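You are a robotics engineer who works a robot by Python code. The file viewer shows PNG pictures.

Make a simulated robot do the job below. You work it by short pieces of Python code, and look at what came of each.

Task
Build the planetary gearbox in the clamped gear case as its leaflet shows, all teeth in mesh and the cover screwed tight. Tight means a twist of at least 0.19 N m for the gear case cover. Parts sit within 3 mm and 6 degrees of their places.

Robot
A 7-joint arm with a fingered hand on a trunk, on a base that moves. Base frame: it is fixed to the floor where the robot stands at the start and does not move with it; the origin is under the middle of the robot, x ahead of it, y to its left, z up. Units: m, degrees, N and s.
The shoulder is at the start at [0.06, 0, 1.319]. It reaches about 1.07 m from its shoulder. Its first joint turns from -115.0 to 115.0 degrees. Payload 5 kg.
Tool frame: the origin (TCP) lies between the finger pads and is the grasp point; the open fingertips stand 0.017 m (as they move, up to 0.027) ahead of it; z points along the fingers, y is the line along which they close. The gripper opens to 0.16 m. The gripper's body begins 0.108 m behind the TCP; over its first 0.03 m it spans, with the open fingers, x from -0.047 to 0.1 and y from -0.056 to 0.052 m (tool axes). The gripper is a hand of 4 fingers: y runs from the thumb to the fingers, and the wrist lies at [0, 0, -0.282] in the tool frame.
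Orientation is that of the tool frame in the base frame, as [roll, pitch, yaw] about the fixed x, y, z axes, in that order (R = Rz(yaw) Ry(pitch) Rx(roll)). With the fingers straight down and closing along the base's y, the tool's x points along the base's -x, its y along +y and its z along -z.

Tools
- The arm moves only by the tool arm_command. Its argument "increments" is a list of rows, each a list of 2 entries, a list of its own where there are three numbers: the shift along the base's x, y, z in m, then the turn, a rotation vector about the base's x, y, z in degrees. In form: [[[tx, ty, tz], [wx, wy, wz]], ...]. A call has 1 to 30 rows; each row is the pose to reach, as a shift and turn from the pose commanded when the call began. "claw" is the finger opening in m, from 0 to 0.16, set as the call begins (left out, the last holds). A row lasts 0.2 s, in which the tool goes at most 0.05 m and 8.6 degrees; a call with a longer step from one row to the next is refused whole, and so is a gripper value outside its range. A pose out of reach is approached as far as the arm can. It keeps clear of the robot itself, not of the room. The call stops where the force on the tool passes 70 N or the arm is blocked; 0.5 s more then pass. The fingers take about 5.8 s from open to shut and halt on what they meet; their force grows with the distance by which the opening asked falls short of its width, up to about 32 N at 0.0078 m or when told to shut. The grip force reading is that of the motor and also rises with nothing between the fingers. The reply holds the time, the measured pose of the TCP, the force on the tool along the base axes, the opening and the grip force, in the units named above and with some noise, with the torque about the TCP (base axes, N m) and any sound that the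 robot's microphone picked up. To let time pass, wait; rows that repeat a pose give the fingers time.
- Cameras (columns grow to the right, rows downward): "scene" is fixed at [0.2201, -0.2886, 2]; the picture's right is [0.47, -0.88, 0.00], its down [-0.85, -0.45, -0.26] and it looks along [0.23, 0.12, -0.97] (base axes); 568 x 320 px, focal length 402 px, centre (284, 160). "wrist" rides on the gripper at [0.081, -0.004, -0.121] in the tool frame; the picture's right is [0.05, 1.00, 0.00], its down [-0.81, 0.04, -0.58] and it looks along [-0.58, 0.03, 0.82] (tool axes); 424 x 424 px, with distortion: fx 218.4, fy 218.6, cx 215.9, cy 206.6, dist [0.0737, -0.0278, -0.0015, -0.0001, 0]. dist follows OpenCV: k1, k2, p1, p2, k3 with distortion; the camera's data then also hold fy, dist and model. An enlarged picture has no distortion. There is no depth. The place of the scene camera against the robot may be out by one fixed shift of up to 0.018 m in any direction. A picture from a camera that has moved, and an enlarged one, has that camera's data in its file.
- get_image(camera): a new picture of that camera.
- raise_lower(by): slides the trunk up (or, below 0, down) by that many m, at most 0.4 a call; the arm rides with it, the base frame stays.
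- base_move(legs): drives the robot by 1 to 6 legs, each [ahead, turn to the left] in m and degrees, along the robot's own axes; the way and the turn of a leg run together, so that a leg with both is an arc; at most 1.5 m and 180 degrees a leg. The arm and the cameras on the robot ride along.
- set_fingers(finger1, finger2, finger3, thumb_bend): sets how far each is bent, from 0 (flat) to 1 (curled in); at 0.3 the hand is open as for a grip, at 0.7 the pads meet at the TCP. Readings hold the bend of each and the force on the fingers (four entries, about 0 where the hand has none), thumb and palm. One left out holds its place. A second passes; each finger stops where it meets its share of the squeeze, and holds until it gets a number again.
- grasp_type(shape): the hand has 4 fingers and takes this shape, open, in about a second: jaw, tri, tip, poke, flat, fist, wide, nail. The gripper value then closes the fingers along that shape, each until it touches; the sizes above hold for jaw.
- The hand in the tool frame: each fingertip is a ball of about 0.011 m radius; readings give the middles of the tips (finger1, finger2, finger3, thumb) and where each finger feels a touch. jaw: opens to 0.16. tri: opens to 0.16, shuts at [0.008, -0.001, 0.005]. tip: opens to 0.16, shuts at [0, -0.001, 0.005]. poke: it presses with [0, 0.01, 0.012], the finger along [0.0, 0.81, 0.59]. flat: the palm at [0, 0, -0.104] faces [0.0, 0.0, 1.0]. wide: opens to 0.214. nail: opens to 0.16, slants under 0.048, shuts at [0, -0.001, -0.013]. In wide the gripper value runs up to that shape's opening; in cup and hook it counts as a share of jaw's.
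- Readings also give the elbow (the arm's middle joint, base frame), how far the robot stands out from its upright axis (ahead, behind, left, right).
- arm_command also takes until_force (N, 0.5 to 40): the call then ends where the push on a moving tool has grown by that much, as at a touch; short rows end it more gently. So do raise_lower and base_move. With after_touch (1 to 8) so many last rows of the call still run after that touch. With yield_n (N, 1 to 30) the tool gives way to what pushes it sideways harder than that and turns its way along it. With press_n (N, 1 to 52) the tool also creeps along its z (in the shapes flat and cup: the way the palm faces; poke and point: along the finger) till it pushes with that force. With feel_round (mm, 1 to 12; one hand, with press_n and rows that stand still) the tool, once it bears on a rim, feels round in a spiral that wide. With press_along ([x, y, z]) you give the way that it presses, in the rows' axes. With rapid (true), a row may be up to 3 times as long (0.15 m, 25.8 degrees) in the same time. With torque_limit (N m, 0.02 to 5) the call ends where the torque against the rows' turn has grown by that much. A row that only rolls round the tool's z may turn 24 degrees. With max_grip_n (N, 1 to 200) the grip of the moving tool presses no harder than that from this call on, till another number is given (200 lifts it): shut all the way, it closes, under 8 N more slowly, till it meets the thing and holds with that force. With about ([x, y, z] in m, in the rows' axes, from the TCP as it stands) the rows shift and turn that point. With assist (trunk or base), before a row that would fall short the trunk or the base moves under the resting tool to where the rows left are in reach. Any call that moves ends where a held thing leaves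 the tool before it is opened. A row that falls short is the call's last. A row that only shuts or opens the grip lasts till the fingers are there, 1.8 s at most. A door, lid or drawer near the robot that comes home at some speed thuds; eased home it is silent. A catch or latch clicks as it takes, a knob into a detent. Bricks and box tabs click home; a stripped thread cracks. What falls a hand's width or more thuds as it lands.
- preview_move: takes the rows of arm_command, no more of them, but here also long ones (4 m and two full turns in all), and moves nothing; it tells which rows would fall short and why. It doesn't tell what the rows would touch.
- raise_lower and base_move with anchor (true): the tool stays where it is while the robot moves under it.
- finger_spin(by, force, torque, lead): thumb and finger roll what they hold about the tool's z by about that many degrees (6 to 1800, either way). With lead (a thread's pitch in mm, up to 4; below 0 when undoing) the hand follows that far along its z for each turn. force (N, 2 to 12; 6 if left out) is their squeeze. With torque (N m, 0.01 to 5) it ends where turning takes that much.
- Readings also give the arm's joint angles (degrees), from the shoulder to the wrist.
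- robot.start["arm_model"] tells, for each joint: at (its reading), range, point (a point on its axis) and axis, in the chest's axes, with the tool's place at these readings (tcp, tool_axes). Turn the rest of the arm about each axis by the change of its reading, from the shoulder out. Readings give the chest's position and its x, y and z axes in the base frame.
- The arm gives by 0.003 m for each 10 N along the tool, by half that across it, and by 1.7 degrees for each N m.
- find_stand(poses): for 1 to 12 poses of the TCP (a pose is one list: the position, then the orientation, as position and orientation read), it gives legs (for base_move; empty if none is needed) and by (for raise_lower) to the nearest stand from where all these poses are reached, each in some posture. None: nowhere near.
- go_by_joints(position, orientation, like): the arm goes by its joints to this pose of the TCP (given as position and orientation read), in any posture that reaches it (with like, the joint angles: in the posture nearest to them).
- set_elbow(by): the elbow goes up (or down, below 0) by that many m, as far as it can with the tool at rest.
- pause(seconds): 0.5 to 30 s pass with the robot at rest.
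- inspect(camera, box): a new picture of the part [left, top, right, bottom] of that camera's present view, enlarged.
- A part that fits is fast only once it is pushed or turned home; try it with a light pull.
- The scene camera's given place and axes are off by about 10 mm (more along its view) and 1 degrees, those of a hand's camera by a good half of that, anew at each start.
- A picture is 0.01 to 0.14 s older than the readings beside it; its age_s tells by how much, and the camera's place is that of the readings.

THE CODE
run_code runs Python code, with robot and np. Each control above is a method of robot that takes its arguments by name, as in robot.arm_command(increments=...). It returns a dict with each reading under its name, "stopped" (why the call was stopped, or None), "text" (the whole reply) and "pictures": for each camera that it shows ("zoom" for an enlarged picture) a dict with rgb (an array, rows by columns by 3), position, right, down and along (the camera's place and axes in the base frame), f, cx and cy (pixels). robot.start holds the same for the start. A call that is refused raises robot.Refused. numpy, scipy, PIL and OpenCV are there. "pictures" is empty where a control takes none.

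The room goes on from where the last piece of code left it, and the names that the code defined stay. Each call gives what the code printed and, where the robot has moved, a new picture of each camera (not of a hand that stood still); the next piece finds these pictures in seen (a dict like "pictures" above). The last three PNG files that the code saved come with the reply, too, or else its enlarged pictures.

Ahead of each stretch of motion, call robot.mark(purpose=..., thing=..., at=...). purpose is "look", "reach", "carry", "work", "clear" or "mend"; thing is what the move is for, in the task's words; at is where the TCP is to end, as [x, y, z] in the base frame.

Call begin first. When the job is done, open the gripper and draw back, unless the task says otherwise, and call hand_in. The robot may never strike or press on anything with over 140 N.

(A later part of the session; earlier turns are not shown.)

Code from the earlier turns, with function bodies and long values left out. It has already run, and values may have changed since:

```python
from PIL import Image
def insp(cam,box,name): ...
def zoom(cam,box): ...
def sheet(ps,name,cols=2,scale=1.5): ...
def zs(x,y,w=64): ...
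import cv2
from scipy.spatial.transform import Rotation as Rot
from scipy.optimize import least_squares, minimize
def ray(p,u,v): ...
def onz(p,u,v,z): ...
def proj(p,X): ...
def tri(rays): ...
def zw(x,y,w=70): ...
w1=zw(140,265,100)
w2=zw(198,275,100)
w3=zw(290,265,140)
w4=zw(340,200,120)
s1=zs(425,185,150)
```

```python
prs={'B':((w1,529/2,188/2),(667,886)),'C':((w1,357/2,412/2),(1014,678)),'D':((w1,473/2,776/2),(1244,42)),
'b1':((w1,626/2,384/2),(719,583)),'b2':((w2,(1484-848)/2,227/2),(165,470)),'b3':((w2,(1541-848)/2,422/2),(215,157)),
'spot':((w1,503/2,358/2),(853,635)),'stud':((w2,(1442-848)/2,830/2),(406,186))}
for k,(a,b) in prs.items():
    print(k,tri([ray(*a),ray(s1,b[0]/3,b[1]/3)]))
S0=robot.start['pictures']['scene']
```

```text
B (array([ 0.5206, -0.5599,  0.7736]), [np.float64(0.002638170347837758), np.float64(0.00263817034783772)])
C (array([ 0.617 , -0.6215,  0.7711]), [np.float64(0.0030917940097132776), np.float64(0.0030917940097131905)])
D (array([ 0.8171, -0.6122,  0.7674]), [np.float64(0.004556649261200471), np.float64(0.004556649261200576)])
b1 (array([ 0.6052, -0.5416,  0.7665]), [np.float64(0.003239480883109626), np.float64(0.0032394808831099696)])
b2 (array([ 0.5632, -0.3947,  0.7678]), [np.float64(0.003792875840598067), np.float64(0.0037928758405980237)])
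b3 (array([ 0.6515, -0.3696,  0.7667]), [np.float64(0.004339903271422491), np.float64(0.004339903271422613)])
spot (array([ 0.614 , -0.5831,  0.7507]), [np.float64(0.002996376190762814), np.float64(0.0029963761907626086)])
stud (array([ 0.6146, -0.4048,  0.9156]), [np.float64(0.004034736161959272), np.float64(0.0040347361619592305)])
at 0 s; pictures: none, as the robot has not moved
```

```python
ZT=0.75
rough={'case':onz(S0,187.5,132,ZT+.06),'A':onz(S0,251,139.5,ZT+.02),'washer':onz(S0,231,165,ZT+.02),'bearing':onz(S0,245.4,101,ZT+.012),
'carrier':onz(S0,138,95.5,ZT+.05),'sun':onz(S0,105,136,ZT+.025),'cover':onz(S0,112,43,ZT+.025),'B':onz(S0,408.6,220.3,ZT+.02),'D':onz(S0,459.5,146.5,ZT+.02),
'edge1':onz(S0,72,161,ZT),'edge2':onz(S0,528,256,ZT),'leaf1':onz(S0,229,80,ZT),'leaf2':onz(S0,354,105,ZT),'leaf3':onz(S0,387,119,ZT),'leaf4':onz(S0,519,146,ZT),'tray':onz(S0,217,89,ZT+.03)}
for k,v in rough.items(): print(k,v,np.hypot(v[0]-.06,v[1]))
AM=robot.start['arm_model']
def fk(q,chest=np.array([0,0,1.3192])):
    R=np.eye(3);t=np.zeros(3);pts=[]
    for i in range(7):
        p=np.array(AM['point'][i]);a=np.array(AM['axis'][i]);a=a/np.linalg.norm(a)
        pts.append(R@p+t+chest)
        Ri=Rot.from_rotvec(a*np.radians(q[i]-AM['at'][i])).as_matrix()
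        t=R@(p-Ri@p)+t;R=R@Ri
    return R@np.array(AM['tcp'])+t+chest,R@np.array(AM['tool_axes']).T,np.array(pts)
print(fk(robot.start['joint angles']))
P0=np.array(robot.start['position'])
for k in ['case','carrier','sun','cover','B','D','bearing']:
    for yaw in [0]:
        r=robot.preview_move(increments=[[list(rough[k]+[0,0,0.15]-P0),[0,0,yaw]],[list(rough[k]-P0),[0,0,yaw]]])
        print(k,yaw,r['text'])
```

```text
case [0.4407 0.171  0.81  ] 0.4172887669879412
A [ 0.5224 -0.007   0.77  ] 0.46250007233860013
washer [0.4189 0.0073 0.77  ] 0.3590089240262259
bearing [0.6328 0.077  0.762 ] 0.5779105297208076
carrier [0.4734 0.3814 0.8   ] 0.5624695002625051
sun [0.311  0.4109 0.775 ] 0.48148207048098074
cover [0.5998 0.5818 0.775 ] 0.7936285378898978
B [ 0.5231 -0.5572  0.77  ] 0.7244687394316268
D [ 0.8159 -0.6069  0.77  ] 0.96938352867989
edge1 [0.1927 0.4704 0.75  ] 0.48873012865850407
edge2 [ 0.5992 -0.9233  0.75  ] 1.0692264882268123
leaf1 [0.6776 0.1677 0.75  ] 0.6399373121073907
leaf2 [ 0.7952 -0.247   0.75  ] 0.7755793137345972
leaf3 [ 0.8016 -0.3649  0.75  ] 0.8265264317418016
leaf4 [ 0.9183 -0.7821  0.75  ] 1.1611818706647656
tray [0.6198 0.1754 0.78  ] 0.5866425021205953
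(array([ 0.2471, -0.4329,  1.0254]), array([[-1.    , -0.0001, -0.0008],
       [-0.0001,  1.    , -0.0011],
       [ 0.0008, -0.0011, -1.    ]]), array([[ 0.06  ,  0.0001,  1.2193],
       [ 0.06  ,  0.0002,  1.3193],
       [ 0.0385, -0.0759,  1.4043],
       [ 0.0109, -0.2801,  1.5844],
       [ 0.0893, -0.353 ,  1.5074],
       [ 0.2473, -0.4326,  1.3071],
       [ 0.2473, -0.4327,  1.2371]]))
case 0 every row is in reach
fingertips at the last pose, as now bent (base frame): [[0.41, 0.261, 0.804], [0.44, 0.261, 0.804], [0.47, 0.261, 0.804], [0.44, 0.079, 0.807]]
carrier 0 every row is in reach
fingertips at the last pose, as now bent (base frame): [[0.443, 0.471, 0.794], [0.473, 0.471, 0.794], [0.503, 0.471, 0.794], [0.473, 0.289, 0.797]]
sun 0 would fall short: row 1, 2 (row 1: joint 4 at its end (1 is at the shoulder); short by 0.627 m and 0.0 degrees; another posture of the arm reaches the last pose; with assist the robot looks for a place from which the rows are in reach)
fingertips at the last pose, as now bent (base frame): [[0.28, 0.501, 0.769], [0.31, 0.501, 0.769], [0.34, 0.501, 0.769], [0.31, 0.319, 0.772]]
cover 0 would fall short: row 1, 2 (row 1: the arm is stretched; short by 0.018 m and 0.0 degrees; no clear posture reaches the last pose from here; it does with the base 0.2 m ahead and 0.0 to the left; it does with the tool turned by [21.0, -21.0, 0.0] degrees about the base axes; with assist the robot looks for a place from which the rows are in reach)
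fingertips at the last pose, as now bent (base frame): [[0.569, 0.672, 0.769], [0.599, 0.672, 0.769], [0.629, 0.672, 0.769], [0.599, 0.49, 0.772]]
B 0 every row is in reach
fingertips at the last pose, as now bent (base frame): [[0.492, -0.467, 0.764], [0.522, -0.467, 0.764], [0.552, -0.467, 0.764], [0.523, -0.649, 0.767]]
D 0 would fall short: row 1, 2 (row 1: the arm is stretched; short by 0.209 m and 0.0 degrees; no clear posture reaches the last pose from here; it does with the base 0.45 m ahead and 0.0 to the left and the trunk moved by -0.15; with assist the robot looks for a place from which the rows are in reach)
fingertips at the last pose, as now bent (base frame): [[0.785, -0.517, 0.764], [0.815, -0.517, 0.764], [0.845, -0.517, 0.764], [0.815, -0.699, 0.767]]
bearing 0 every row is in reach
fingertips at the last pose, as now bent (base frame): [[0.602, 0.167, 0.756], [0.632, 0.167, 0.756], [0.662, 0.167, 0.756], [0.632, -0.015, 0.759]]
at 0 s; pictures: scene, wrist
```

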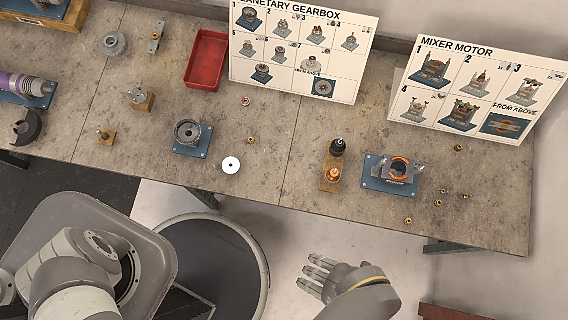

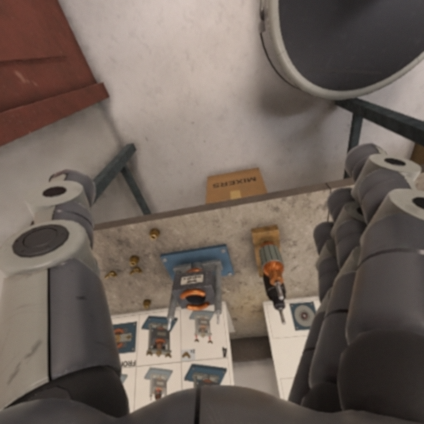

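```python
sheet([zs(335,280,100),zs(205,215,120),zs(100,255,220),zs(440,270,180)],'a.png')
wb=zw(154,234,30)
sheet([wb,zw(60,215,130),zw(340,110,200),zw(150,170,200)],'b.png',scale=2)
for i in range(4):
    r=robot.get_image(camera='wrist'); print(r.keys(), r['pictures']['wrist']['position'], r['pictures']['wrist']['along'])
print(r['text'])
```

```text
Traceback (most recent call last):
  File "code7", line 2, in <module>
    sheet([zs(335,280,100),zs(205,215,120),zs(100,255,220),zs(440,270,180)],'a.png')
                                           ~~^^^^^^^^^^^^^
  File "code2", line 15, in zs
    return zoom('scene',[x-w/2,y-h/2,x+w/2,y+h/2])
  File "code2", line 3, in zoom
    r=robot.inspect(camera=cam,box=box)
Refused: -10.0 is not a number from 0 to 568
at 0 s; pictures: 041_zoom.png, 042_zoom.png
```

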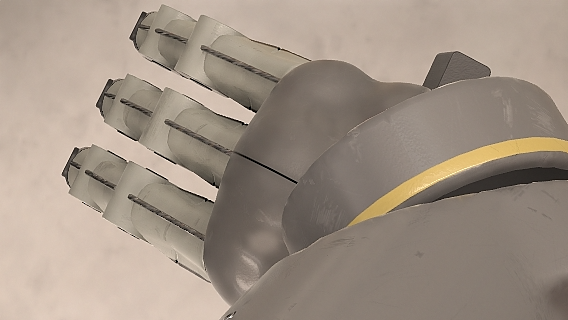

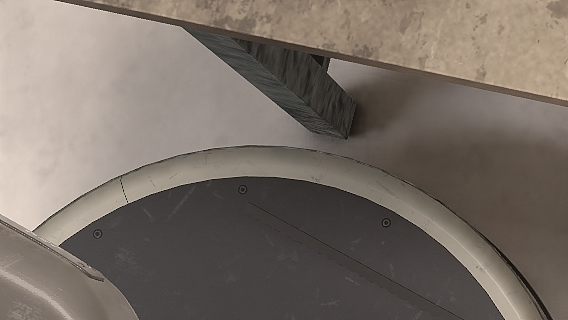

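```python
def zs(x,y,w=64):
    h=w*320/568
    x=np.clip(x,w/2,568-w/2);y=np.clip(y,h/2+.01,320-h/2-.01)
    return zoom('scene',[float(x-w/2),float(y-h/2),float(x+w/2),float(y+h/2)])
def zw(x,y,w=70):
    x=np.clip(x,w/2,424-w/2);y=np.clip(y,w/2,424-w/2)
    return zoom('wrist',[float(x-w/2),float(y-w/2),float(x+w/2),float(y+w/2)])
sheet([zs(100,255,240),zs(440,270,240)],'a.png')
wb=zw(154,234,30)
sheet([wb,zw(60,215,130),zw(340,110,200),zw(150,170,200)],'b.png',scale=1.5)
for i in range(4):
    r=robot.get_image(camera='wrist'); print(r.keys(), r['pictures']['wrist']['position'], r['pictures']['wrist']['along'])
print(r['text'])
# reference close-ups of everything, from the fixed camera
SZ={}
for k,(x,y,w) in dict(case=(188,133,60),plate=(192,138,80),A=(251,140,30),B=(408,220,30),C=(438,202,30),D=(458,147,30),washer=(231,165,45),bearing=(245,101,30),carrier=(140,98,55),sun=(105,136,40),cover=(113,45,60)).items():
    SZ[k]=zs(x,y,w)
ST=[zs(x,y,142) for y in (40,110,180,230) for x in (71,190,310,430,497)]
W0=[zw(140,265,100),zw(230,255,100),zw(290,245,100)]
```

```text
dict_keys(['stopped', 'text', 'taken', 'pictures']) [ 0.1648 -0.4371  1.1463] [ 0.576   0.0303 -0.8169]
dict_keys(['stopped', 'text', 'taken', 'pictures']) [ 0.1648 -0.4371  1.1463] [ 0.576   0.0303 -0.8169]
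dict_keys(['stopped', 'text', 'taken', 'pictures']) [ 0.1648 -0.4371  1.1463] [ 0.576   0.0303 -0.8169]
dict_keys(['stopped', 'text', 'taken', 'pictures']) [ 0.1648 -0.4371  1.1463] [ 0.576   0.0303 -0.8169]
taken
at 0 s; pictures: a.png, b.png
```

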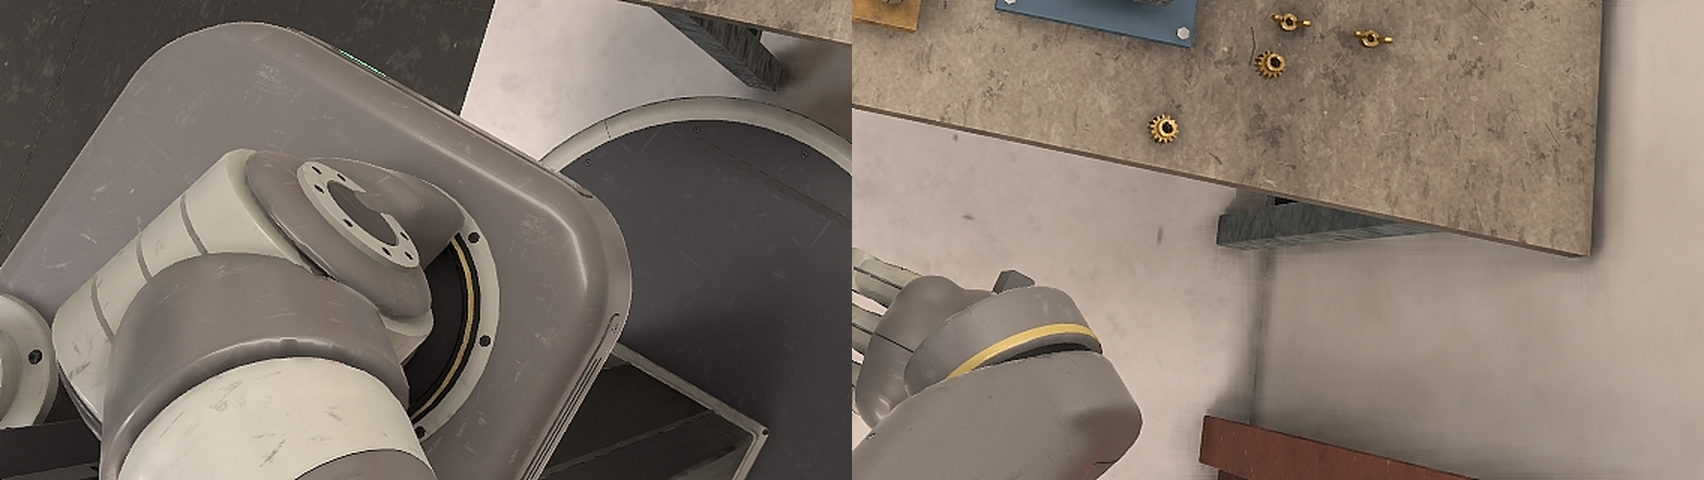

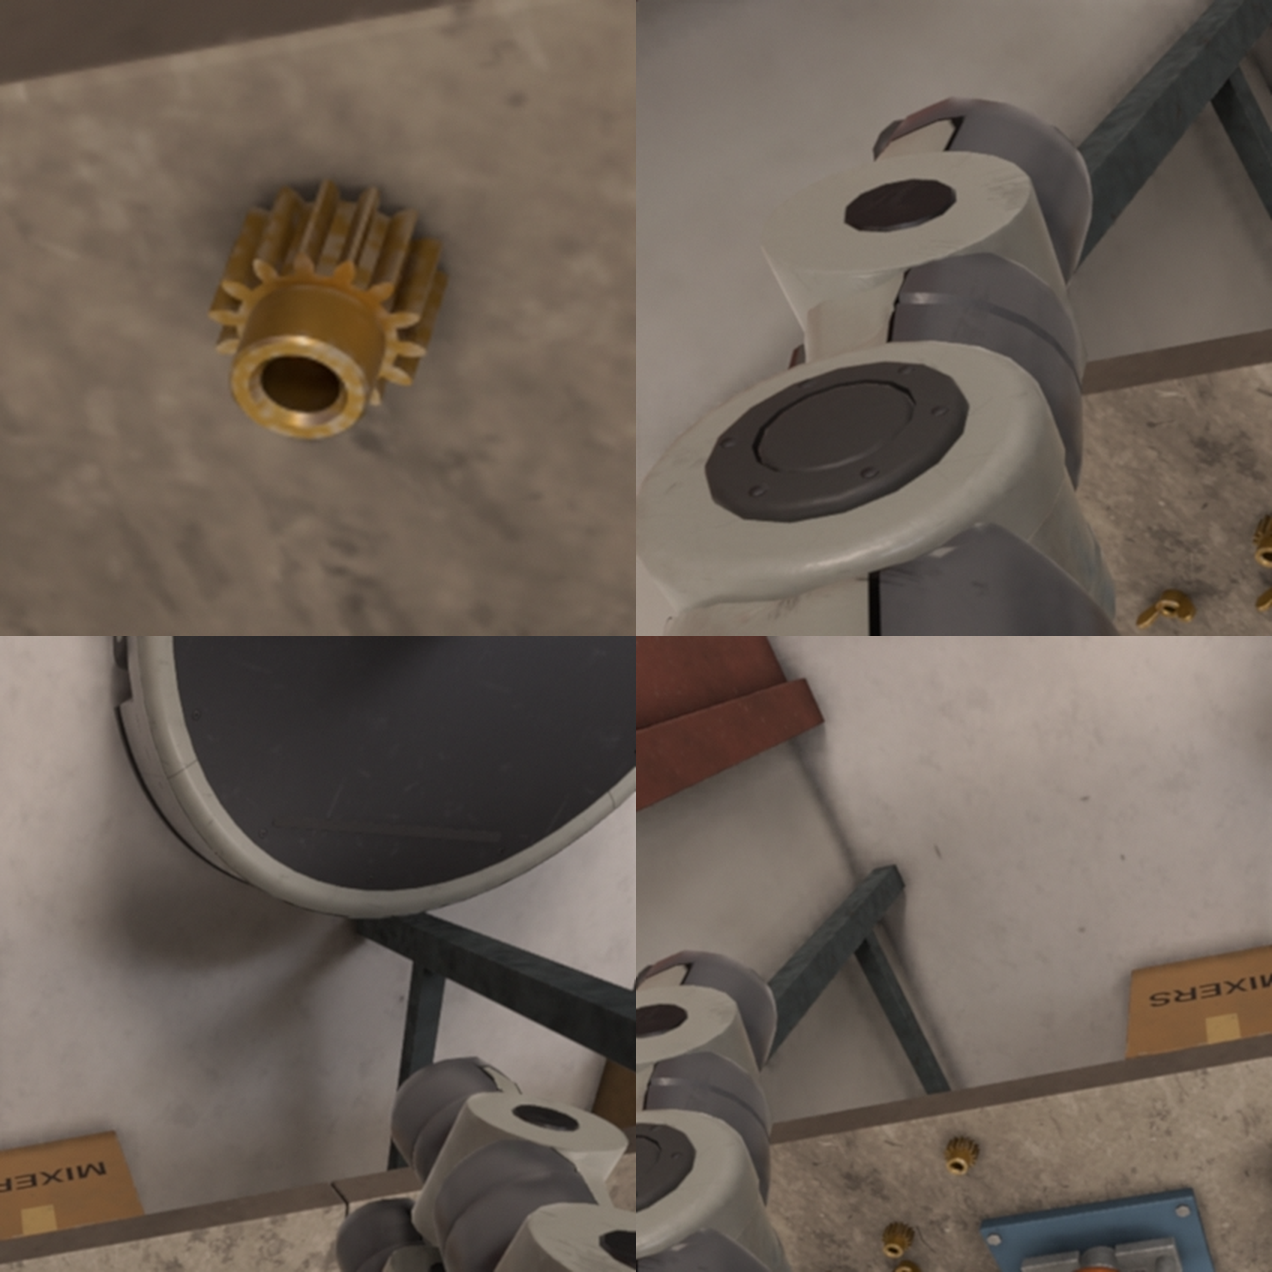

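```python
import time
from scipy.interpolate import CubicSpline
RD=np.diag([-1.,1,-1])
def Rz(a): return Rot.from_euler('z',a,degrees=True).as_matrix()
class St: pass
st=St(); st.p=np.array([0.2472,-0.4325,1.0246]); st.R=RD.copy(); st.last=robot.start; st.log=[]
def Rof(r): return Rot.from_euler('xyz',r['orientation'],degrees=True).as_matrix()
def psi_of(R): 
    M=R@RD.T; return np.degrees(np.arctan2(M[1,0],M[0,0]))
def show(r,full=False):
    ks=['t','position','orientation','ft_force','moment','grip_width','finger_force','finger forces','fingertips','joint angles']
    if full: print(r['text'])
    else: print('stopped:',r['stopped'],{k:r.get(k) for k in ks})
def path_rows(pts,R1=None,v=0.04,w=7.0,blend=0.04,rot_span=(0,1),dpsi=None):
    P=[st.p]+[np.array(p,float) for p in pts]
    Q=[P[0]]
    for i in range(1,len(P)-1):
        a,b,c=P[i-1],P[i],P[i+1]
        la,lc=np.linalg.norm(a-b),np.linalg.norm(c-b)
        p0=b+(a-b)/la*min(blend,la/2);p2=b+(c-b)/lc*min(blend,lc/2)
        for t in np.linspace(0,1,12): Q.append((1-t)**2*p0+2*t*(1-t)*b+t*t*p2)
    Q.append(P[-1]);Q=np.array(Q)
    s=np.r_[0,np.cumsum(np.linalg.norm(np.diff(Q,axis=0),axis=1))];L=s[-1]
    rv=np.zeros(3) if R1 is None else Rot.from_matrix(R1@st.R.T).as_rotvec(degrees=True)
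    if dpsi is not None: rv=np.array([0,0,float(dpsi)])
    n0=max(L/v,np.linalg.norm(rv)/w/(rot_span[1]-rot_span[0]),0.01)
    n=int(np.ceil(n0))+(2 if n0>1.5 else 0)
    wts=np.ones(n)
    if n0>1.5:
        for i,x in enumerate([0.3,0.7]): wts[i]=min(wts[i],x);wts[-1-i]=min(wts[-1-i],x)
    u=np.cumsum(wts)/wts.sum()
    rows=[]
    for x in u:
        p=np.array([np.interp(x*L,s,Q[:,k]) for k in range(3)]) if L>1e-9 else P[-1]
        y=np.clip((x-rot_span[0])/(rot_span[1]-rot_span[0]),0,1)
        rows.append([[float(a) for a in p-st.p],[float(a) for a in rv*y]])
    return rows
def cmd(rows,**kw):
    r=robot.arm_command(increments=rows,**kw)
    st.last=r
    if r['stopped'] or any(k in kw for k in('press_n','yield_n')):
        st.pprev=st.p.copy(); st.Rprev=st.R.copy()
        st.p=np.array(r['position'],float); 
        if np.linalg.norm(rows[-1][1])>0:
            st.R=Rz(psi_of(Rof(r))-psi_of(st.R))@st.R if r['stopped'] else Rot.from_rotvec(rows[-1][1],degrees=True).as_matrix()@st.R
    else:
        st.p=st.p+np.array(rows[-1][0]); st.R=Rot.from_rotvec(rows[-1][1],degrees=True).as_matrix()@st.R
    st.log.append((st.p.copy(),st.R.copy(),{k:v for k,v in r.items() if k!='pictures'}))
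    return r
def go(pts,psi=None,R=None,v=0.04,w=7.0,blend=0.04,rot_span=(0,1),dpsi=None,hold=0,preview=False,**kw):
    if np.ndim(pts)==1: pts=[pts]
    if psi is not None: R=Rz(psi)@RD
    rows=path_rows(pts,R,v,w,blend,rot_span,dpsi)
    rows+= [rows[-1]]*hold
    if preview:
        print(len(rows),robot.preview_move(increments=rows)['text']);return
    r=cmd(rows,**kw);show(r);return r
VIEWS=[]
def capture(name):
    t0=time.time()
    tiles=[zw(x,y,212) for y in (106,318) for x in (106,318)]
    V=dict(name=name,tiles=tiles,r={k:v for k,v in st.last.items() if k!='pictures'},cp=st.p.copy(),cR=st.R.copy(),z={})
    VIEWS.append(V);return V
def zat(V,key,X,size):
    # enlarged wrist picture about a world point; size in m
    p=robot.get_image(camera='wrist')['pictures']['wrist']
    uv=proj(p,X);d=(np.array(X)-p['position'])@p['along']
    w=min(424,size/d*218)
    V['z'][key]=zw(uv[0],uv[1],w);return V['z'][key]
V0=capture('start')
robot.mark(purpose='reach',thing='planet carrier',at=[0.473,0.381,0.82])
r=robot.grasp_type(shape='tip');print(r['text'])
go([[0.36,-0.22,1.0],[0.43,0.02,0.95]],psi=8,preview=True)
r=go([[0.36,-0.22,1.0],[0.43,0.02,0.95]],psi=8,claw=0.075,blend=0.15)
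print(r['text'])
t0=time.time()
V1=capture('v1')
sheet([zat(V1,'case',rough['case'],0.12),zat(V1,'A',rough['A'],0.06),zat(V1,'washer',rough['washer'],0.09),zat(V1,'bearing',rough['bearing'],0.06)],'a.png',scale=1.5)
print(time.time()-t0)
```

```text
t: 0.9
position: [0.2476, -0.4326, 1.024]
orientation: [-180.0, -0.1, 180.0]
ft_force: [0.7, 0.7, 0.6]
moment: [-0.02, 0.0, -0.01]
grip_width: 0.1599
finger_force: 0.2
shape: tip
bend: [0.01, 0.3, 0.01, 0.25]
finger forces: [0.1, 0.0, 0.1, 0.0, 0.0, 0.0]
fingertips: [[0.03, 0.1239, -0.0134], [-0.0001, 0.0897, 0.0072], [-0.0299, 0.1241, -0.0136], [0.0001, -0.0923, 0.0037]]
joint angles: [105.8, 42.9, 47.2, 117.6, -61.7, 48.3, -129.3]
elbow: [0.0103, -0.2809, 1.5826]
trunk travel left (down, up): [-0.928, 0.062]
robot x, y, heading: [0.0015, -0.0011, -0.2]
stands out: [0.313, 0.302, 0.345, 0.541]
chest position: [-0.0005, -0.0007, 1.3192]
chest axes: [[1.0, 0.0, 0.0], [0.0, 1.0, 0.0001], [0.0, -0.0001, 1.0]]
15 every row is in reach
fingertips at the last pose, as now bent (base frame): [[0.383, 0.138, 0.964], [0.417, 0.109, 0.943], [0.442, 0.147, 0.964], [0.443, -0.072, 0.947]]
stopped: None {'t': 4.3, 'position': [0.4289, 0.0203, 0.9491], 'orientation': [-179.9, -0.2, -172.0], 'ft_force': [0.1, 0.0, 0.9], 'moment': [-0.03, 0.0, 0.0], 'grip_width': 0.0737, 'finger_force': 0.0, 'finger forces': [0.0, 0.0, 0.0, 0.0, 0.0, 0.0], 'fingertips': [[0.0298, 0.1245, -0.0151], [0.0006, 0.048, 0.0073], [-0.0302, 0.1249, -0.0152], [-0.0001, -0.0501, 0.004]], 'joint angles': [28.7, 42.1, 33.7, 133.4, -74.1, 27.8, -42.4]}
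t: 4.3
position: [0.4289, 0.0203, 0.9491]
orientation: [-179.9, -0.2, -172.0]
ft_force: [0.1, 0.0, 0.9]
moment: [-0.03, 0.0, 0.0]
grip_width: 0.0737
finger_force: 0.0
shape: tip
bend: [0.01, 0.51, 0.01, 0.52]
finger forces: [0.0, 0.0, 0.0, 0.0, 0.0, 0.0]
fingertips: [[0.0298, 0.1245, -0.0151], [0.0006, 0.048, 0.0073], [-0.0302, 0.1249, -0.0152], [-0.0001, -0.0501, 0.004]]
joint angles: [28.7, 42.1, 33.7, 133.4, -74.1, 27.8, -42.4]
elbow: [0.3202, -0.1178, 1.5855]
joints allow a turn about the tool's z of: [350.0, -130.0]
trunk travel left (down, up): [-0.928, 0.062]
robot x, y, heading: [0.0015, -0.0011, -0.2]
stands out: [0.497, 0.302, 0.345, 0.345]
chest position: [-0.0004, -0.0003, 1.3189]
chest axes: [[1.0, 0.0, -0.0001], [0.0, 1.0, -0.0002], [0.0001, 0.0002, 1.0]]
7.4724977016448975
at 4 s; pictures: scene, wrist, a.png
```

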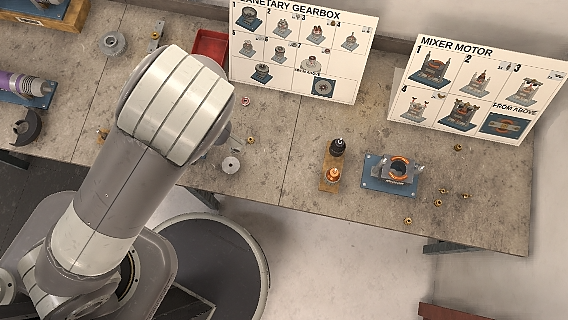

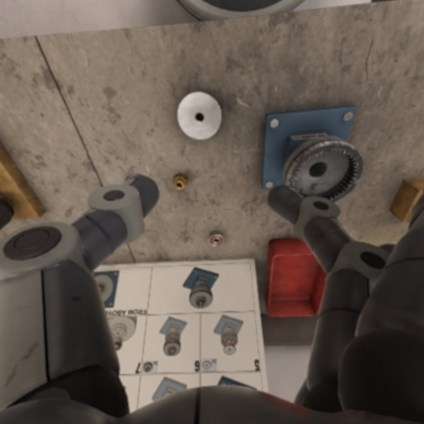

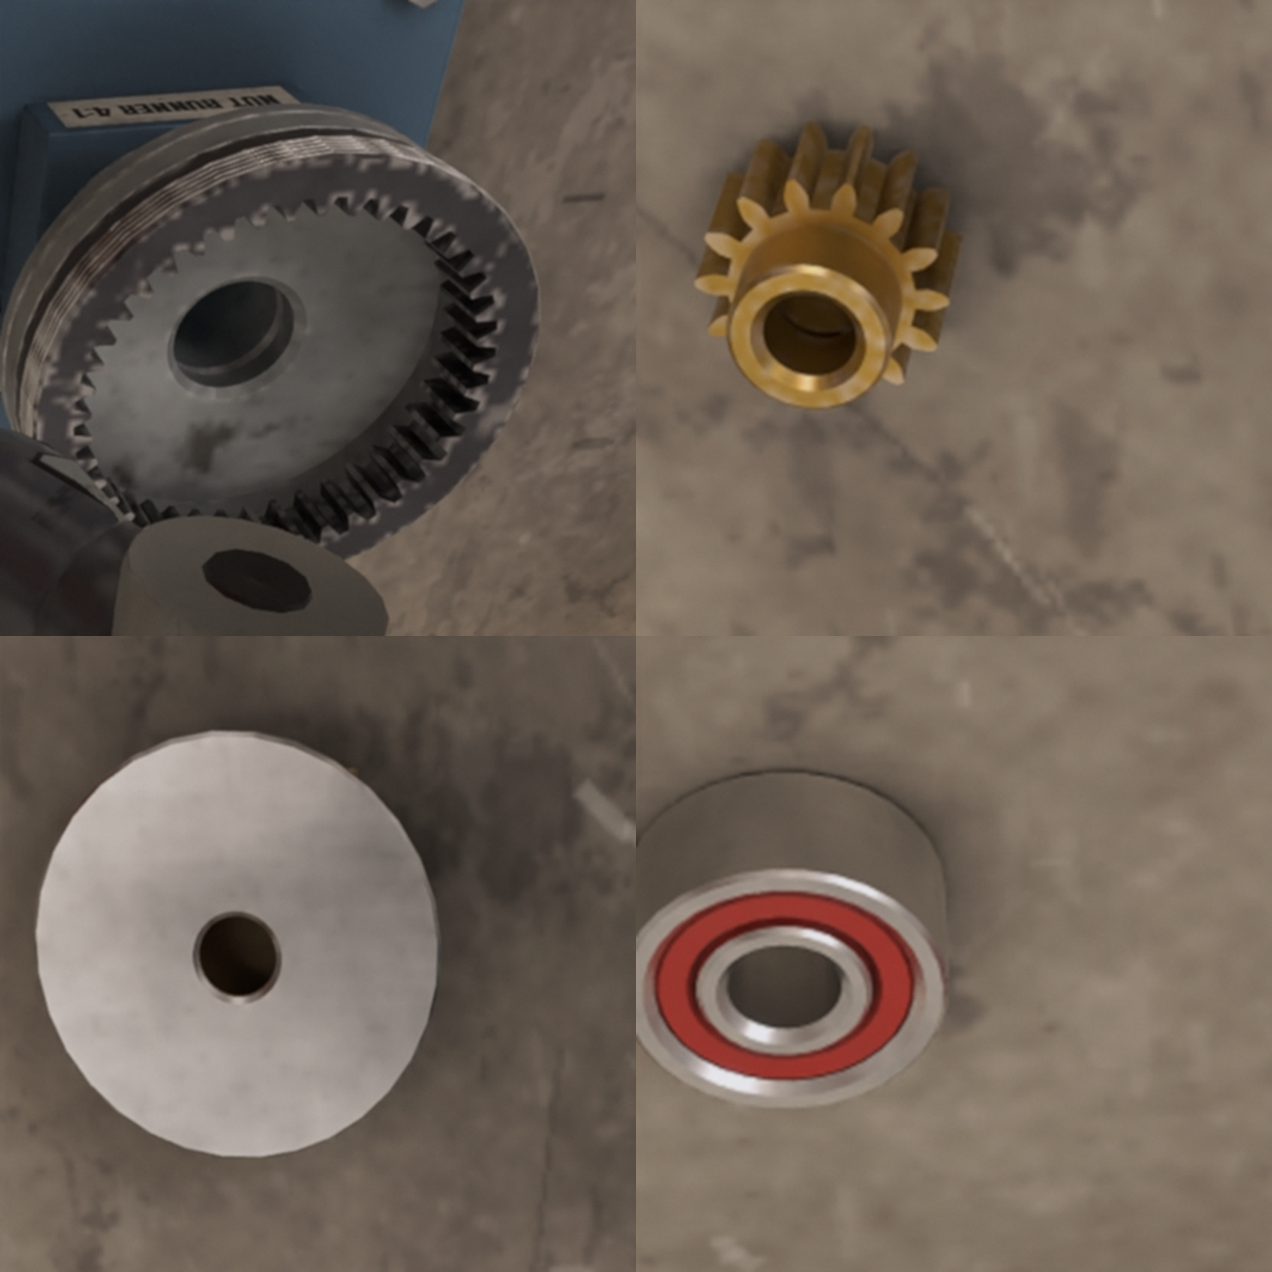

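```python
zat(V1,'bearing',rough['bearing']+[0,-0.015,0],0.06);zat(V1,'case2',rough['case']+[0,-0.005,-0.02],0.2)
r=go([0.455,0.175,0.92],psi=12)
V2=capture('v2')
sheet([zat(V2,'case',rough['case']+[0,-0.01,0],0.11),zat(V2,'case2',rough['case']+[0,-0.01,-0.04],0.2),zat(V2,'washer',rough['washer']+[0,-0.01,0],0.09),zat(V2,'carrier',rough['carrier']+[0,-0.01,0],0.14),zat(V2,'A',rough['A']+[0,-0.01,0],0.06),zw(215,200,200)],'a.png',scale=1.3,cols=3)
```

```text
stopped: None {'t': 5.9, 'position': [0.4521, 0.1764, 0.9184], 'orientation': [-179.8, 0.1, -168.1], 'ft_force': [-0.3, 0.3, -0.2], 'moment': [0.0, 0.0, 0.01], 'grip_width': 0.0738, 'finger_force': 0.1, 'finger forces': [0.0, 0.1, 0.0, 0.1, 0.0, 0.0], 'fingertips': [[0.0298, 0.1245, -0.0151], [0.0006, 0.048, 0.0073], [-0.0302, 0.1249, -0.0152], [-0.0001, -0.0501, 0.004]], 'joint angles': [7.6, 51.3, 35.3, 122.2, -76.2, 34.2, -29.9]}
at 6 s; pictures: scene, wrist, a.png
```

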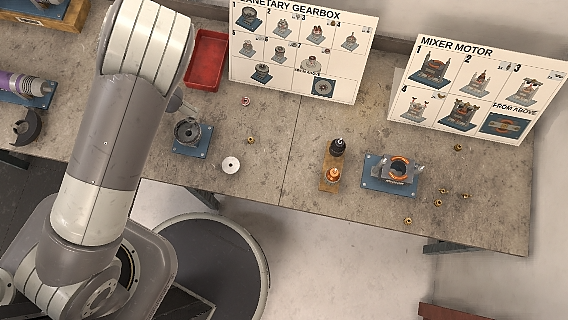

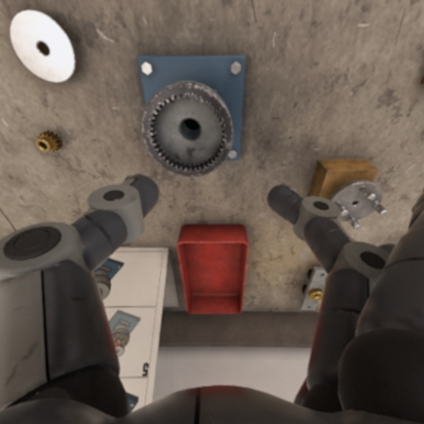

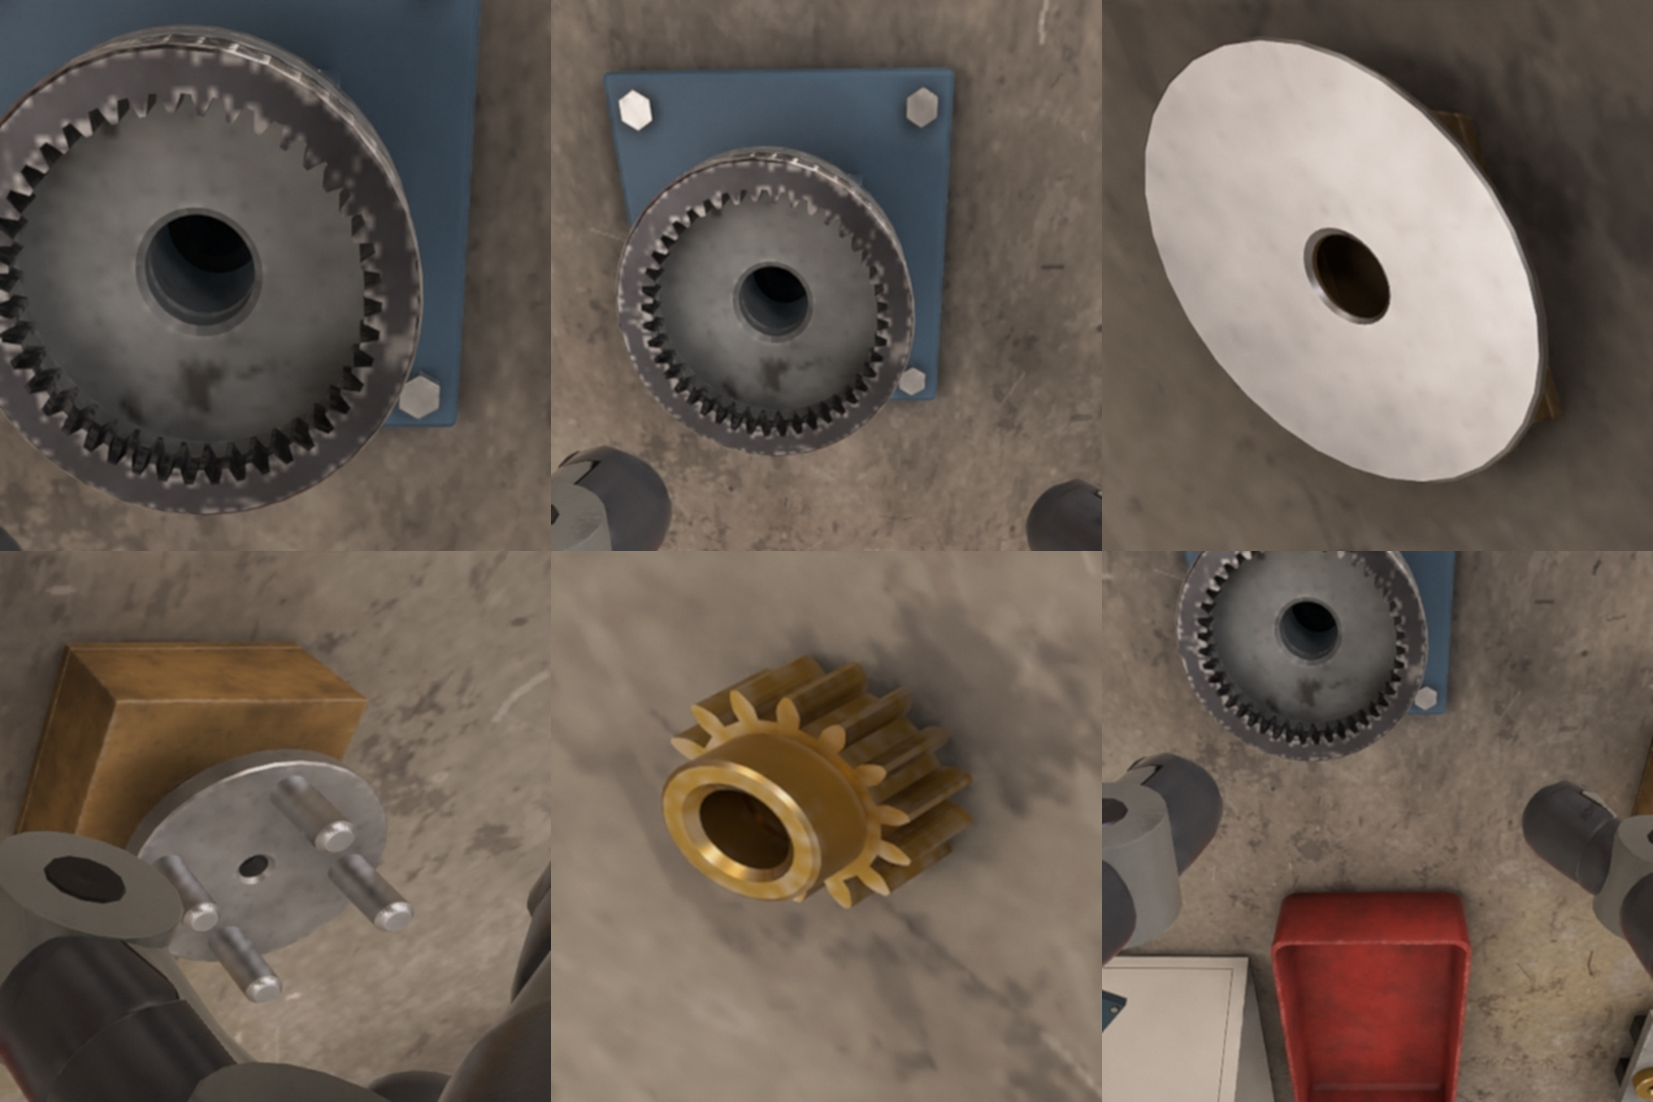

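```python
zat(V2,'case',rough['case']+[0,-0.018,0],0.115)
def orth(M):
    u,s,vt=np.linalg.svd(M);return u@vt
def nompose(p): return orth(np.c_[p['right'],p['down'],p['along']]),np.array(p['position'],float)
def withpose(p,pose):
    q=dict(p);R,t=pose;q['right'],q['down'],q['along']=R.T;q['position']=t;return q
def pert(pose,x): return pose[0]@Rot.from_rotvec(x[:3]).as_matrix(),pose[1]+x[3:6]
def nrm(pose,X):
    Y=(X-pose[1])@pose[0];return Y[...,:2]/Y[...,2:3]
def back(pose,n,z):
    d=np.c_[n,np.ones(len(n))]@pose[0].T;return pose[1]+d*((z-pose[1][2])/d[:,2])[:,None]
RES=0.0007;GX=np.arange(0.15,0.95,RES);GY=np.arange(-0.92,0.85,RES)
def gray(p):
    if 'g' not in p: p['g']=np.log(p['rgb'].astype(np.float32).mean(2)+8)
    return p['g']
def ortho(tiles,pose,z,maxd=9):
    X=np.stack(list(np.meshgrid(GX,GY,indexing='ij'))+[np.full((len(GX),len(GY)),z)],-1).astype(np.float32)
    Y=(X-pose[1].astype(np.float32))@pose[0].astype(np.float32);ok=(Y[...,2]>0.02)&(np.linalg.norm(Y,axis=-1)<maxd)
    n=Y[...,:2]/np.maximum(Y[...,2:3],0.02)
    out=np.zeros(X.shape[:2],np.float32);W=np.zeros_like(out)
    for p in tiles:
        u=(p['cx']+p['f']*n[...,0]-0.5).astype(np.float32);v=(p['cy']+p['f']*n[...,1]-0.5).astype(np.float32)
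        h,w=p['rgb'].shape[:2]
        m=(ok&(u>=0)&(v>=0)&(u<=w-1)&(v<=h-1)).astype(np.float32)
        if m.sum()<100: continue
        g=cv2.remap(gray(p),u,v,cv2.INTER_LINEAR)*m
        a=cv2.GaussianBlur(g,(0,0),1.0)/np.maximum(cv2.GaussianBlur(m,(0,0),1.0),1e-3)-cv2.GaussianBlur(g,(0,0),5)/np.maximum(cv2.GaussianBlur(m,(0,0),5),1e-3)
        out+=a*m;W+=m
    return out/np.maximum(W,1),W>0
SN=nompose(S0)
MAP,MM=ortho(ST,SN,0.75)
# plain bench only: no strong edges
MGOOD=cv2.erode(((np.abs(MAP)<0.30)&MM).astype(np.uint8),np.ones((9,9),np.uint8))>0
cal=St();cal.s=SN;cal.z=0.75;cal.he=np.zeros(6)
def match(V,pose,hs=20,sr=6,step=30,thr=0.75):
    I,M=ortho(V['tiles'],pose,cal.z,0.75)
    M=cv2.morphologyEx(M.astype(np.uint8),cv2.MORPH_CLOSE,np.ones((5,5),np.uint8))>0
    a=[];b=[]
    e=hs+sr
    for i in range(e,len(GX)-e-1,step):
        for j in range(e,len(GY)-e-1,step):
            if not M[i,j] or not M[i-hs:i+hs+1,j-hs:j+hs+1].all() or not cal.good[i-hs:i+hs+1,j-hs:j+hs+1].all(): continue
            c=cv2.matchTemplate(I[i-e:i+e+1,j-e:j+e+1],cal.map[i-hs:i+hs+1,j-hs:j+hs+1],cv2.TM_CCOEFF_NORMED)
            k,l=np.unravel_index(c.argmax(),c.shape)
            if c[k,l]<thr or k in(0,2*sr) or l in(0,2*sr): continue
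            dk=0.5*(c[k-1,l]-c[k+1,l])/(c[k-1,l]+c[k+1,l]-2*c[k,l]);dl=0.5*(c[k,l-1]-c[k,l+1])/(c[k,l-1]+c[k,l+1]-2*c[k,l])
            a.append([GX[i],GY[j],cal.mapz]);b.append([GX[i]+(k+dk-sr)*RES,GY[j]+(l+dl-sr)*RES,cal.z])
    a=np.array(a);b=np.array(b)
    return nrm(cal.mappose,a),nrm(pose,b)
cal.map,cal.good,cal.mappose,cal.mapz=MAP,MGOOD,SN,0.75
def pnp(ns,nw,pose,sc=0.0003):
    X=back(cal.s,ns,cal.z)
    f=lambda x:(back(pert(pose,x),nw,cal.z)-X)[:,:2].ravel()
    s=least_squares(f,np.zeros(6),loss='soft_l1',f_scale=sc*3)
    s=least_squares(f,s.x,loss='cauchy',f_scale=sc)
    e=np.linalg.norm(f(s.x).reshape(-1,2),axis=1)
    return pert(pose,s.x),e
def hepose(V,he=None):
    he=cal.he if he is None else he
    R,t=nompose(V['tiles'][0]);return R@Rot.from_rotvec(he[:3]).as_matrix(),t+R@he[3:]
def locate(V,wide=False):
    pose=V.get('pose') or hepose(V)
    ns,nw=match(V,pose,hs=28,sr=45 if wide else 14,step=45,thr=0.55)
    pose,e=pnp(ns,nw,pose,0.001)
    ns,nw=match(V,pose,step=22)
    pose,e=pnp(ns,nw,pose,0.0002)
    k=e<max(3*np.median(e),0.0002)
    V['ns'],V['nw'],V['pose']=ns[k],nw[k],pose
    h=hepose(V)
    print(V['name'],'n',k.sum(),len(k),'med mm %.3f'%(np.median(e)*1e3),'vs reading mm',(pose[1]-h[1])*1e3,'deg',Rot.from_matrix(pose[0]@h[0].T).as_rotvec(degrees=True))
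t0=time.time()
for V in VIEWS: locate(V,True)
print(time.time()-t0)
```

```text
start n 277 299 med mm 0.068 vs reading mm [-6.9343  1.3427 -0.8037] deg [-0.1527 -0.2573  0.8313]
v1 n 356 414 med mm 0.091 vs reading mm [-4.8234 12.2004 -3.793 ] deg [-0.1977 -0.2724  0.8046]
v2 n 314 372 med mm 0.123 vs reading mm [-5.294  16.0178 -3.787 ] deg [-0.2112 -0.2827  0.7917]
3.2832584381103516
at 6 s; pictures: 129_zoom.png
```

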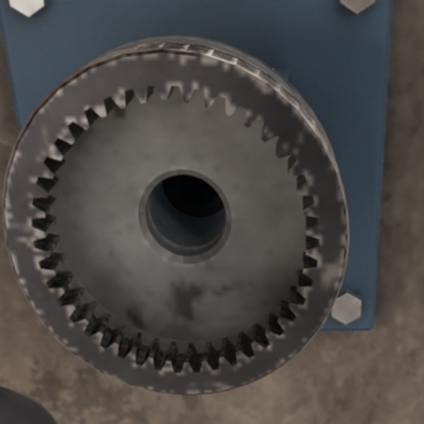

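```python
from scipy.sparse import lil_matrix
def bundle(views=None,sp=0.001,sa=0.12,fixgauge=False,nmax=120):
    views=[V for V in (views or VIEWS) if 'ns' in V]
    rs=np.random.RandomState(0);idx=[rs.permutation(len(V['ns']))[:nmax] for V in views]
    x0=np.r_[Rot.from_matrix(SN[0].T@cal.s[0]).as_rotvec(),cal.s[1]-SN[1],cal.z,cal.he,np.zeros(6*len(views))]
    def f(x,rep=False):
        s=pert(SN,x[:6]);z=x[6];he=x[7:13]
        out=[x[:3]/np.radians(1),x[3:6]/0.015,he[:3]/np.radians(0.6),he[3:]/0.005]
        for i,V in enumerate(views):
            ps=pert(V['pose'],x[13+6*i:19+6*i]);h=hepose(V,he)
            e=(back(ps,V['nw'][idx[i]],z)-back(s,V['ns'][idx[i]],z))[:,:2]
            dr=Rot.from_matrix(ps[0]@h[0].T).as_rotvec(degrees=True)
            out+=[e.ravel()/0.0001,(ps[1]-h[1])/sp,dr/sa]
            if rep: print(V['name'],'rms %.3f'%(e.std()*1e3),'dpos',(ps[1]-h[1])*1e3,'drot',dr)
        return np.concatenate(out)
    s=least_squares(f,x0,x_scale=1e-3,method='lm');x=s.x;f(x,True)
    sd=np.sqrt(np.diag(np.linalg.inv(s.jac.T@s.jac)))
    cal.s=pert(SN,x[:6]);cal.z=x[6];cal.he=x[7:13]
    for i,V in enumerate(views): V['pose']=pert(V['pose'],x[13+6*i:19+6*i])
    print('scene',np.degrees(x[:3]),x[3:6]*1e3,'z',x[6],'+-',sd[6]);print('he',np.degrees(x[7:10]),x[10:13]*1e3,'+-',np.degrees(sd[7:10]),sd[10:13]*1e3)
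bundle()
for V in VIEWS: locate(V)
bundle()
for V in VIEWS:
    R,t=nompose(V['tiles'][0]);Rt=Rof(V['r']);print(Rt.T@(t-V['r']['position']),(Rt.T@R).ravel())
```

```text
start rms 0.058 dpos [-0.0289  0.353  -0.0396] drot [ 0.0537 -0.0259  0.021 ]
v1 rms 0.053 dpos [ 0.0556 -0.344  -0.362 ] drot [-0.0148  0.0012  0.001 ]
v2 rms 0.058 dpos [-0.0401  0.0219  0.4802] drot [-0.0475  0.0019 -0.0018]
scene [ 0.1489 -0.0075  0.3094] [  3.0201  -6.9553 -17.6763] z 0.7627010602455208 +- 0.0048811860461315856
he [-0.2658  0.1424 -0.5212] [ 0.9088  0.0428 -2.3617] +- [0.0692 0.1078 0.1357] [4.6722 4.6493 4.7788]
start n 51 57 med mm 0.129 vs reading mm [1.57   2.182  0.8951] deg [-0.1206  0.1767 -0.0845]
v1 n 1 1 med mm 0.000 vs reading mm [ 5.0059 -7.1094 -8.4287] deg [-0.8763 -0.1661 -0.0313]
v2 n 8 9 med mm 0.271 vs reading mm [-4.116  -1.1573 -0.5366] deg [ 0.229  -0.8257 -0.0176]
start rms 0.090 dpos [-0.1891  1.9276  1.1263] drot [0.3199 0.0998 0.2455]
v1 rms 0.039 dpos [ 1.8332 -5.8837 -2.6839] drot [-0.5549 -0.1172 -0.1221]
v2 rms 0.257 dpos [-1.683   3.9976  1.6177] drot [ 0.2402 -0.0272 -0.1033]
scene [ 0.029  -0.425   0.2319] [  8.7588  -9.343  -13.5165] z 0.7631909621092668 +- 0.0049828012848569005
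he [-0.3141 -0.0999 -0.6024] [ 2.5829  0.7976 -1.5054] +- [0.1296 0.1433 0.1587] [4.6925 4.7039 4.7994]
[ 0.083  -0.0046 -0.1222] [ 0.0526 -0.8147 -0.5774  0.9986  0.043   0.0302  0.0002 -0.5782  0.8159]
[ 0.0814 -0.005  -0.1212] [ 0.055  -0.8156 -0.576   0.9985  0.045   0.0317  0.0001 -0.5769  0.8168]
[ 0.0815 -0.0045 -0.1223] [ 0.0533 -0.8153 -0.5765  0.9986  0.0433  0.0311 -0.0004 -0.5774  0.8165]
at 6 s; pictures: none, as the robot has not moved
```

```python
def remap():
    M_,mm=ortho(ST,cal.s,cal.z)
    cal.map=M_;cal.good=cv2.erode(((np.abs(M_)<0.30)&mm).astype(np.uint8),np.ones((9,9),np.uint8))>0;cal.mappose=cal.s;cal.mapz=cal.z
remap()
for V in VIEWS: V.pop('pose');locate(V,True)
bundle();remap()
for V in VIEWS: locate(V)
bundle(sp=0.0003,sa=0.04);remap()
for V in VIEWS:
    R,t=nompose(V['tiles'][0]);p,Rt,_=fk(V['r']['joint angles'],np.array(V['r']['chest position']));print(p,V['r']['position'],V['cp'],Rt.T@(t-p),V['cR'].T@(t-V['cp']))
```

```text
start n 288 307 med mm 0.064 vs reading mm [-0.3391  1.0643  1.3457] deg [0.3917 0.1016 0.3047]
v1 n 346 406 med mm 0.117 vs reading mm [-0.757   2.7972  2.0827] deg [0.2422 0.2756 0.1985]
v2 n 319 367 med mm 0.174 vs reading mm [-1.3644  3.7496  3.1272] deg [0.2328 0.2742 0.2148]
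start rms 0.057 dpos [ 0.0162  0.4348 -0.1129] drot [ 0.0605 -0.0293  0.0284]
v1 rms 0.058 dpos [-0.0019 -0.3396 -0.3622] drot [-0.0219 -0.0025 -0.0033]
v2 rms 0.075 dpos [-0.0284 -0.0638  0.5558] drot [-0.0481  0.0085 -0.0052]
scene [ 0.1283 -0.0348  0.3223] [  3.1876  -7.0412 -18.1634] z 0.7628829942297695 +- 0.0048811100370172245
he [-0.2497  0.1406 -0.5145] [ 1.1239 -0.2776 -2.6417] +- [0.0693 0.1078 0.1358] [4.6718 4.6491 4.7787]
start n 286 312 med mm 0.062 vs reading mm [ 0.0398  0.4952 -0.0704] deg [ 0.0563 -0.0244  0.0238]
v1 n 330 391 med mm 0.063 vs reading mm [ 0.0543 -0.3459 -0.3624] deg [-0.0188  0.0048 -0.0061]
v2 n 279 353 med mm 0.051 vs reading mm [-0.0735 -0.0672  0.5199] deg [-0.0454  0.0005 -0.004 ]
start rms 0.057 dpos [-0.0142  0.067   0.0012] drot [ 0.0544 -0.0186  0.0145]
v1 rms 0.049 dpos [ 0.0594 -0.2479 -0.4051] drot [-0.0149  0.002  -0.0067]
v2 rms 0.048 dpos [-0.0474  0.184   0.4105] drot [-0.0426  0.0045 -0.0055]
scene [ 0.1557 -0.0327  0.2857] [  5.4208  -7.5977 -16.5329] z 0.7621426285443181 +- 0.004767076161183151
he [-0.2673  0.1631 -0.5478] [ 0.6207  1.9345 -0.9607] +- [0.0244 0.0581 0.0785] [4.5054 4.456  4.6674]
[ 0.2466 -0.4335  1.0254] [0.2476, -0.4325, 1.024] [ 0.2472 -0.4325  1.0246] [ 0.0819 -0.0037 -0.1209] [ 0.0824 -0.0046 -0.1217]
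[0.4288 0.0192 0.9487] [0.4289, 0.0203, 0.9491] [0.43 0.02 0.95] [ 0.0812 -0.0037 -0.1216] [ 0.082  -0.0043 -0.1206]
[0.4515 0.177  0.9191] [0.4521, 0.1764, 0.9184] [0.455 0.175 0.92 ] [ 0.0812 -0.0052 -0.1216] [ 0.0842 -0.0019 -0.1206]
at 6 s; pictures: none, as the robot has not moved
```

```python
def Z(V,k): return withpose(V['z'][k],V['pose'])
def SS(k): return withpose(SZ[k],cal.s)
def circ(c,r,n=72,a0=0,a1=360):
    a=np.radians(np.linspace(a0,a1,n));return np.array(c)+np.c_[r*np.cos(a),r*np.sin(a),0*a]
def over(p,curves=(),pts=(),scale=2,gamma=1.0):
    im=cv2.resize(p['rgb'],None,fx=scale,fy=scale,interpolation=cv2.INTER_CUBIC)
    if gamma!=1: im=(255*(im/255.)**gamma).astype(np.uint8)
    im=np.ascontiguousarray(im)
    cols=[(0,255,0),(255,0,255),(0,255,255),(255,60,60),(255,255,0),(80,80,255)]
    for i,c in enumerate(curves):
        uv=(proj(p,c)*scale-0.5)*16
        cv2.polylines(im,[uv.astype(np.int32)],False,cols[i%6],1,cv2.LINE_AA,4)
    for X in pts:
        uv=(proj(p,X)*scale-0.5)*16;cv2.circle(im,(int(uv[0]),int(uv[1])),32,(255,0,0),-1,cv2.LINE_AA,4)
    return im
sheet([over(Z(V2,'case'),gamma=.7),over(Z(V1,'case'),gamma=.7),over(Z(V2,'carrier')),over(Z(V1,'A'))],'a.png',scale=1)
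sheet([over(SS('case'),scale=1.5),over(SS('carrier'),scale=1.5),over(SS('A'),scale=1.5),over(SS('sun'),scale=1.5)],'b.png',scale=1)
```

```text
at 6 s; pictures: a.png, b.png
```

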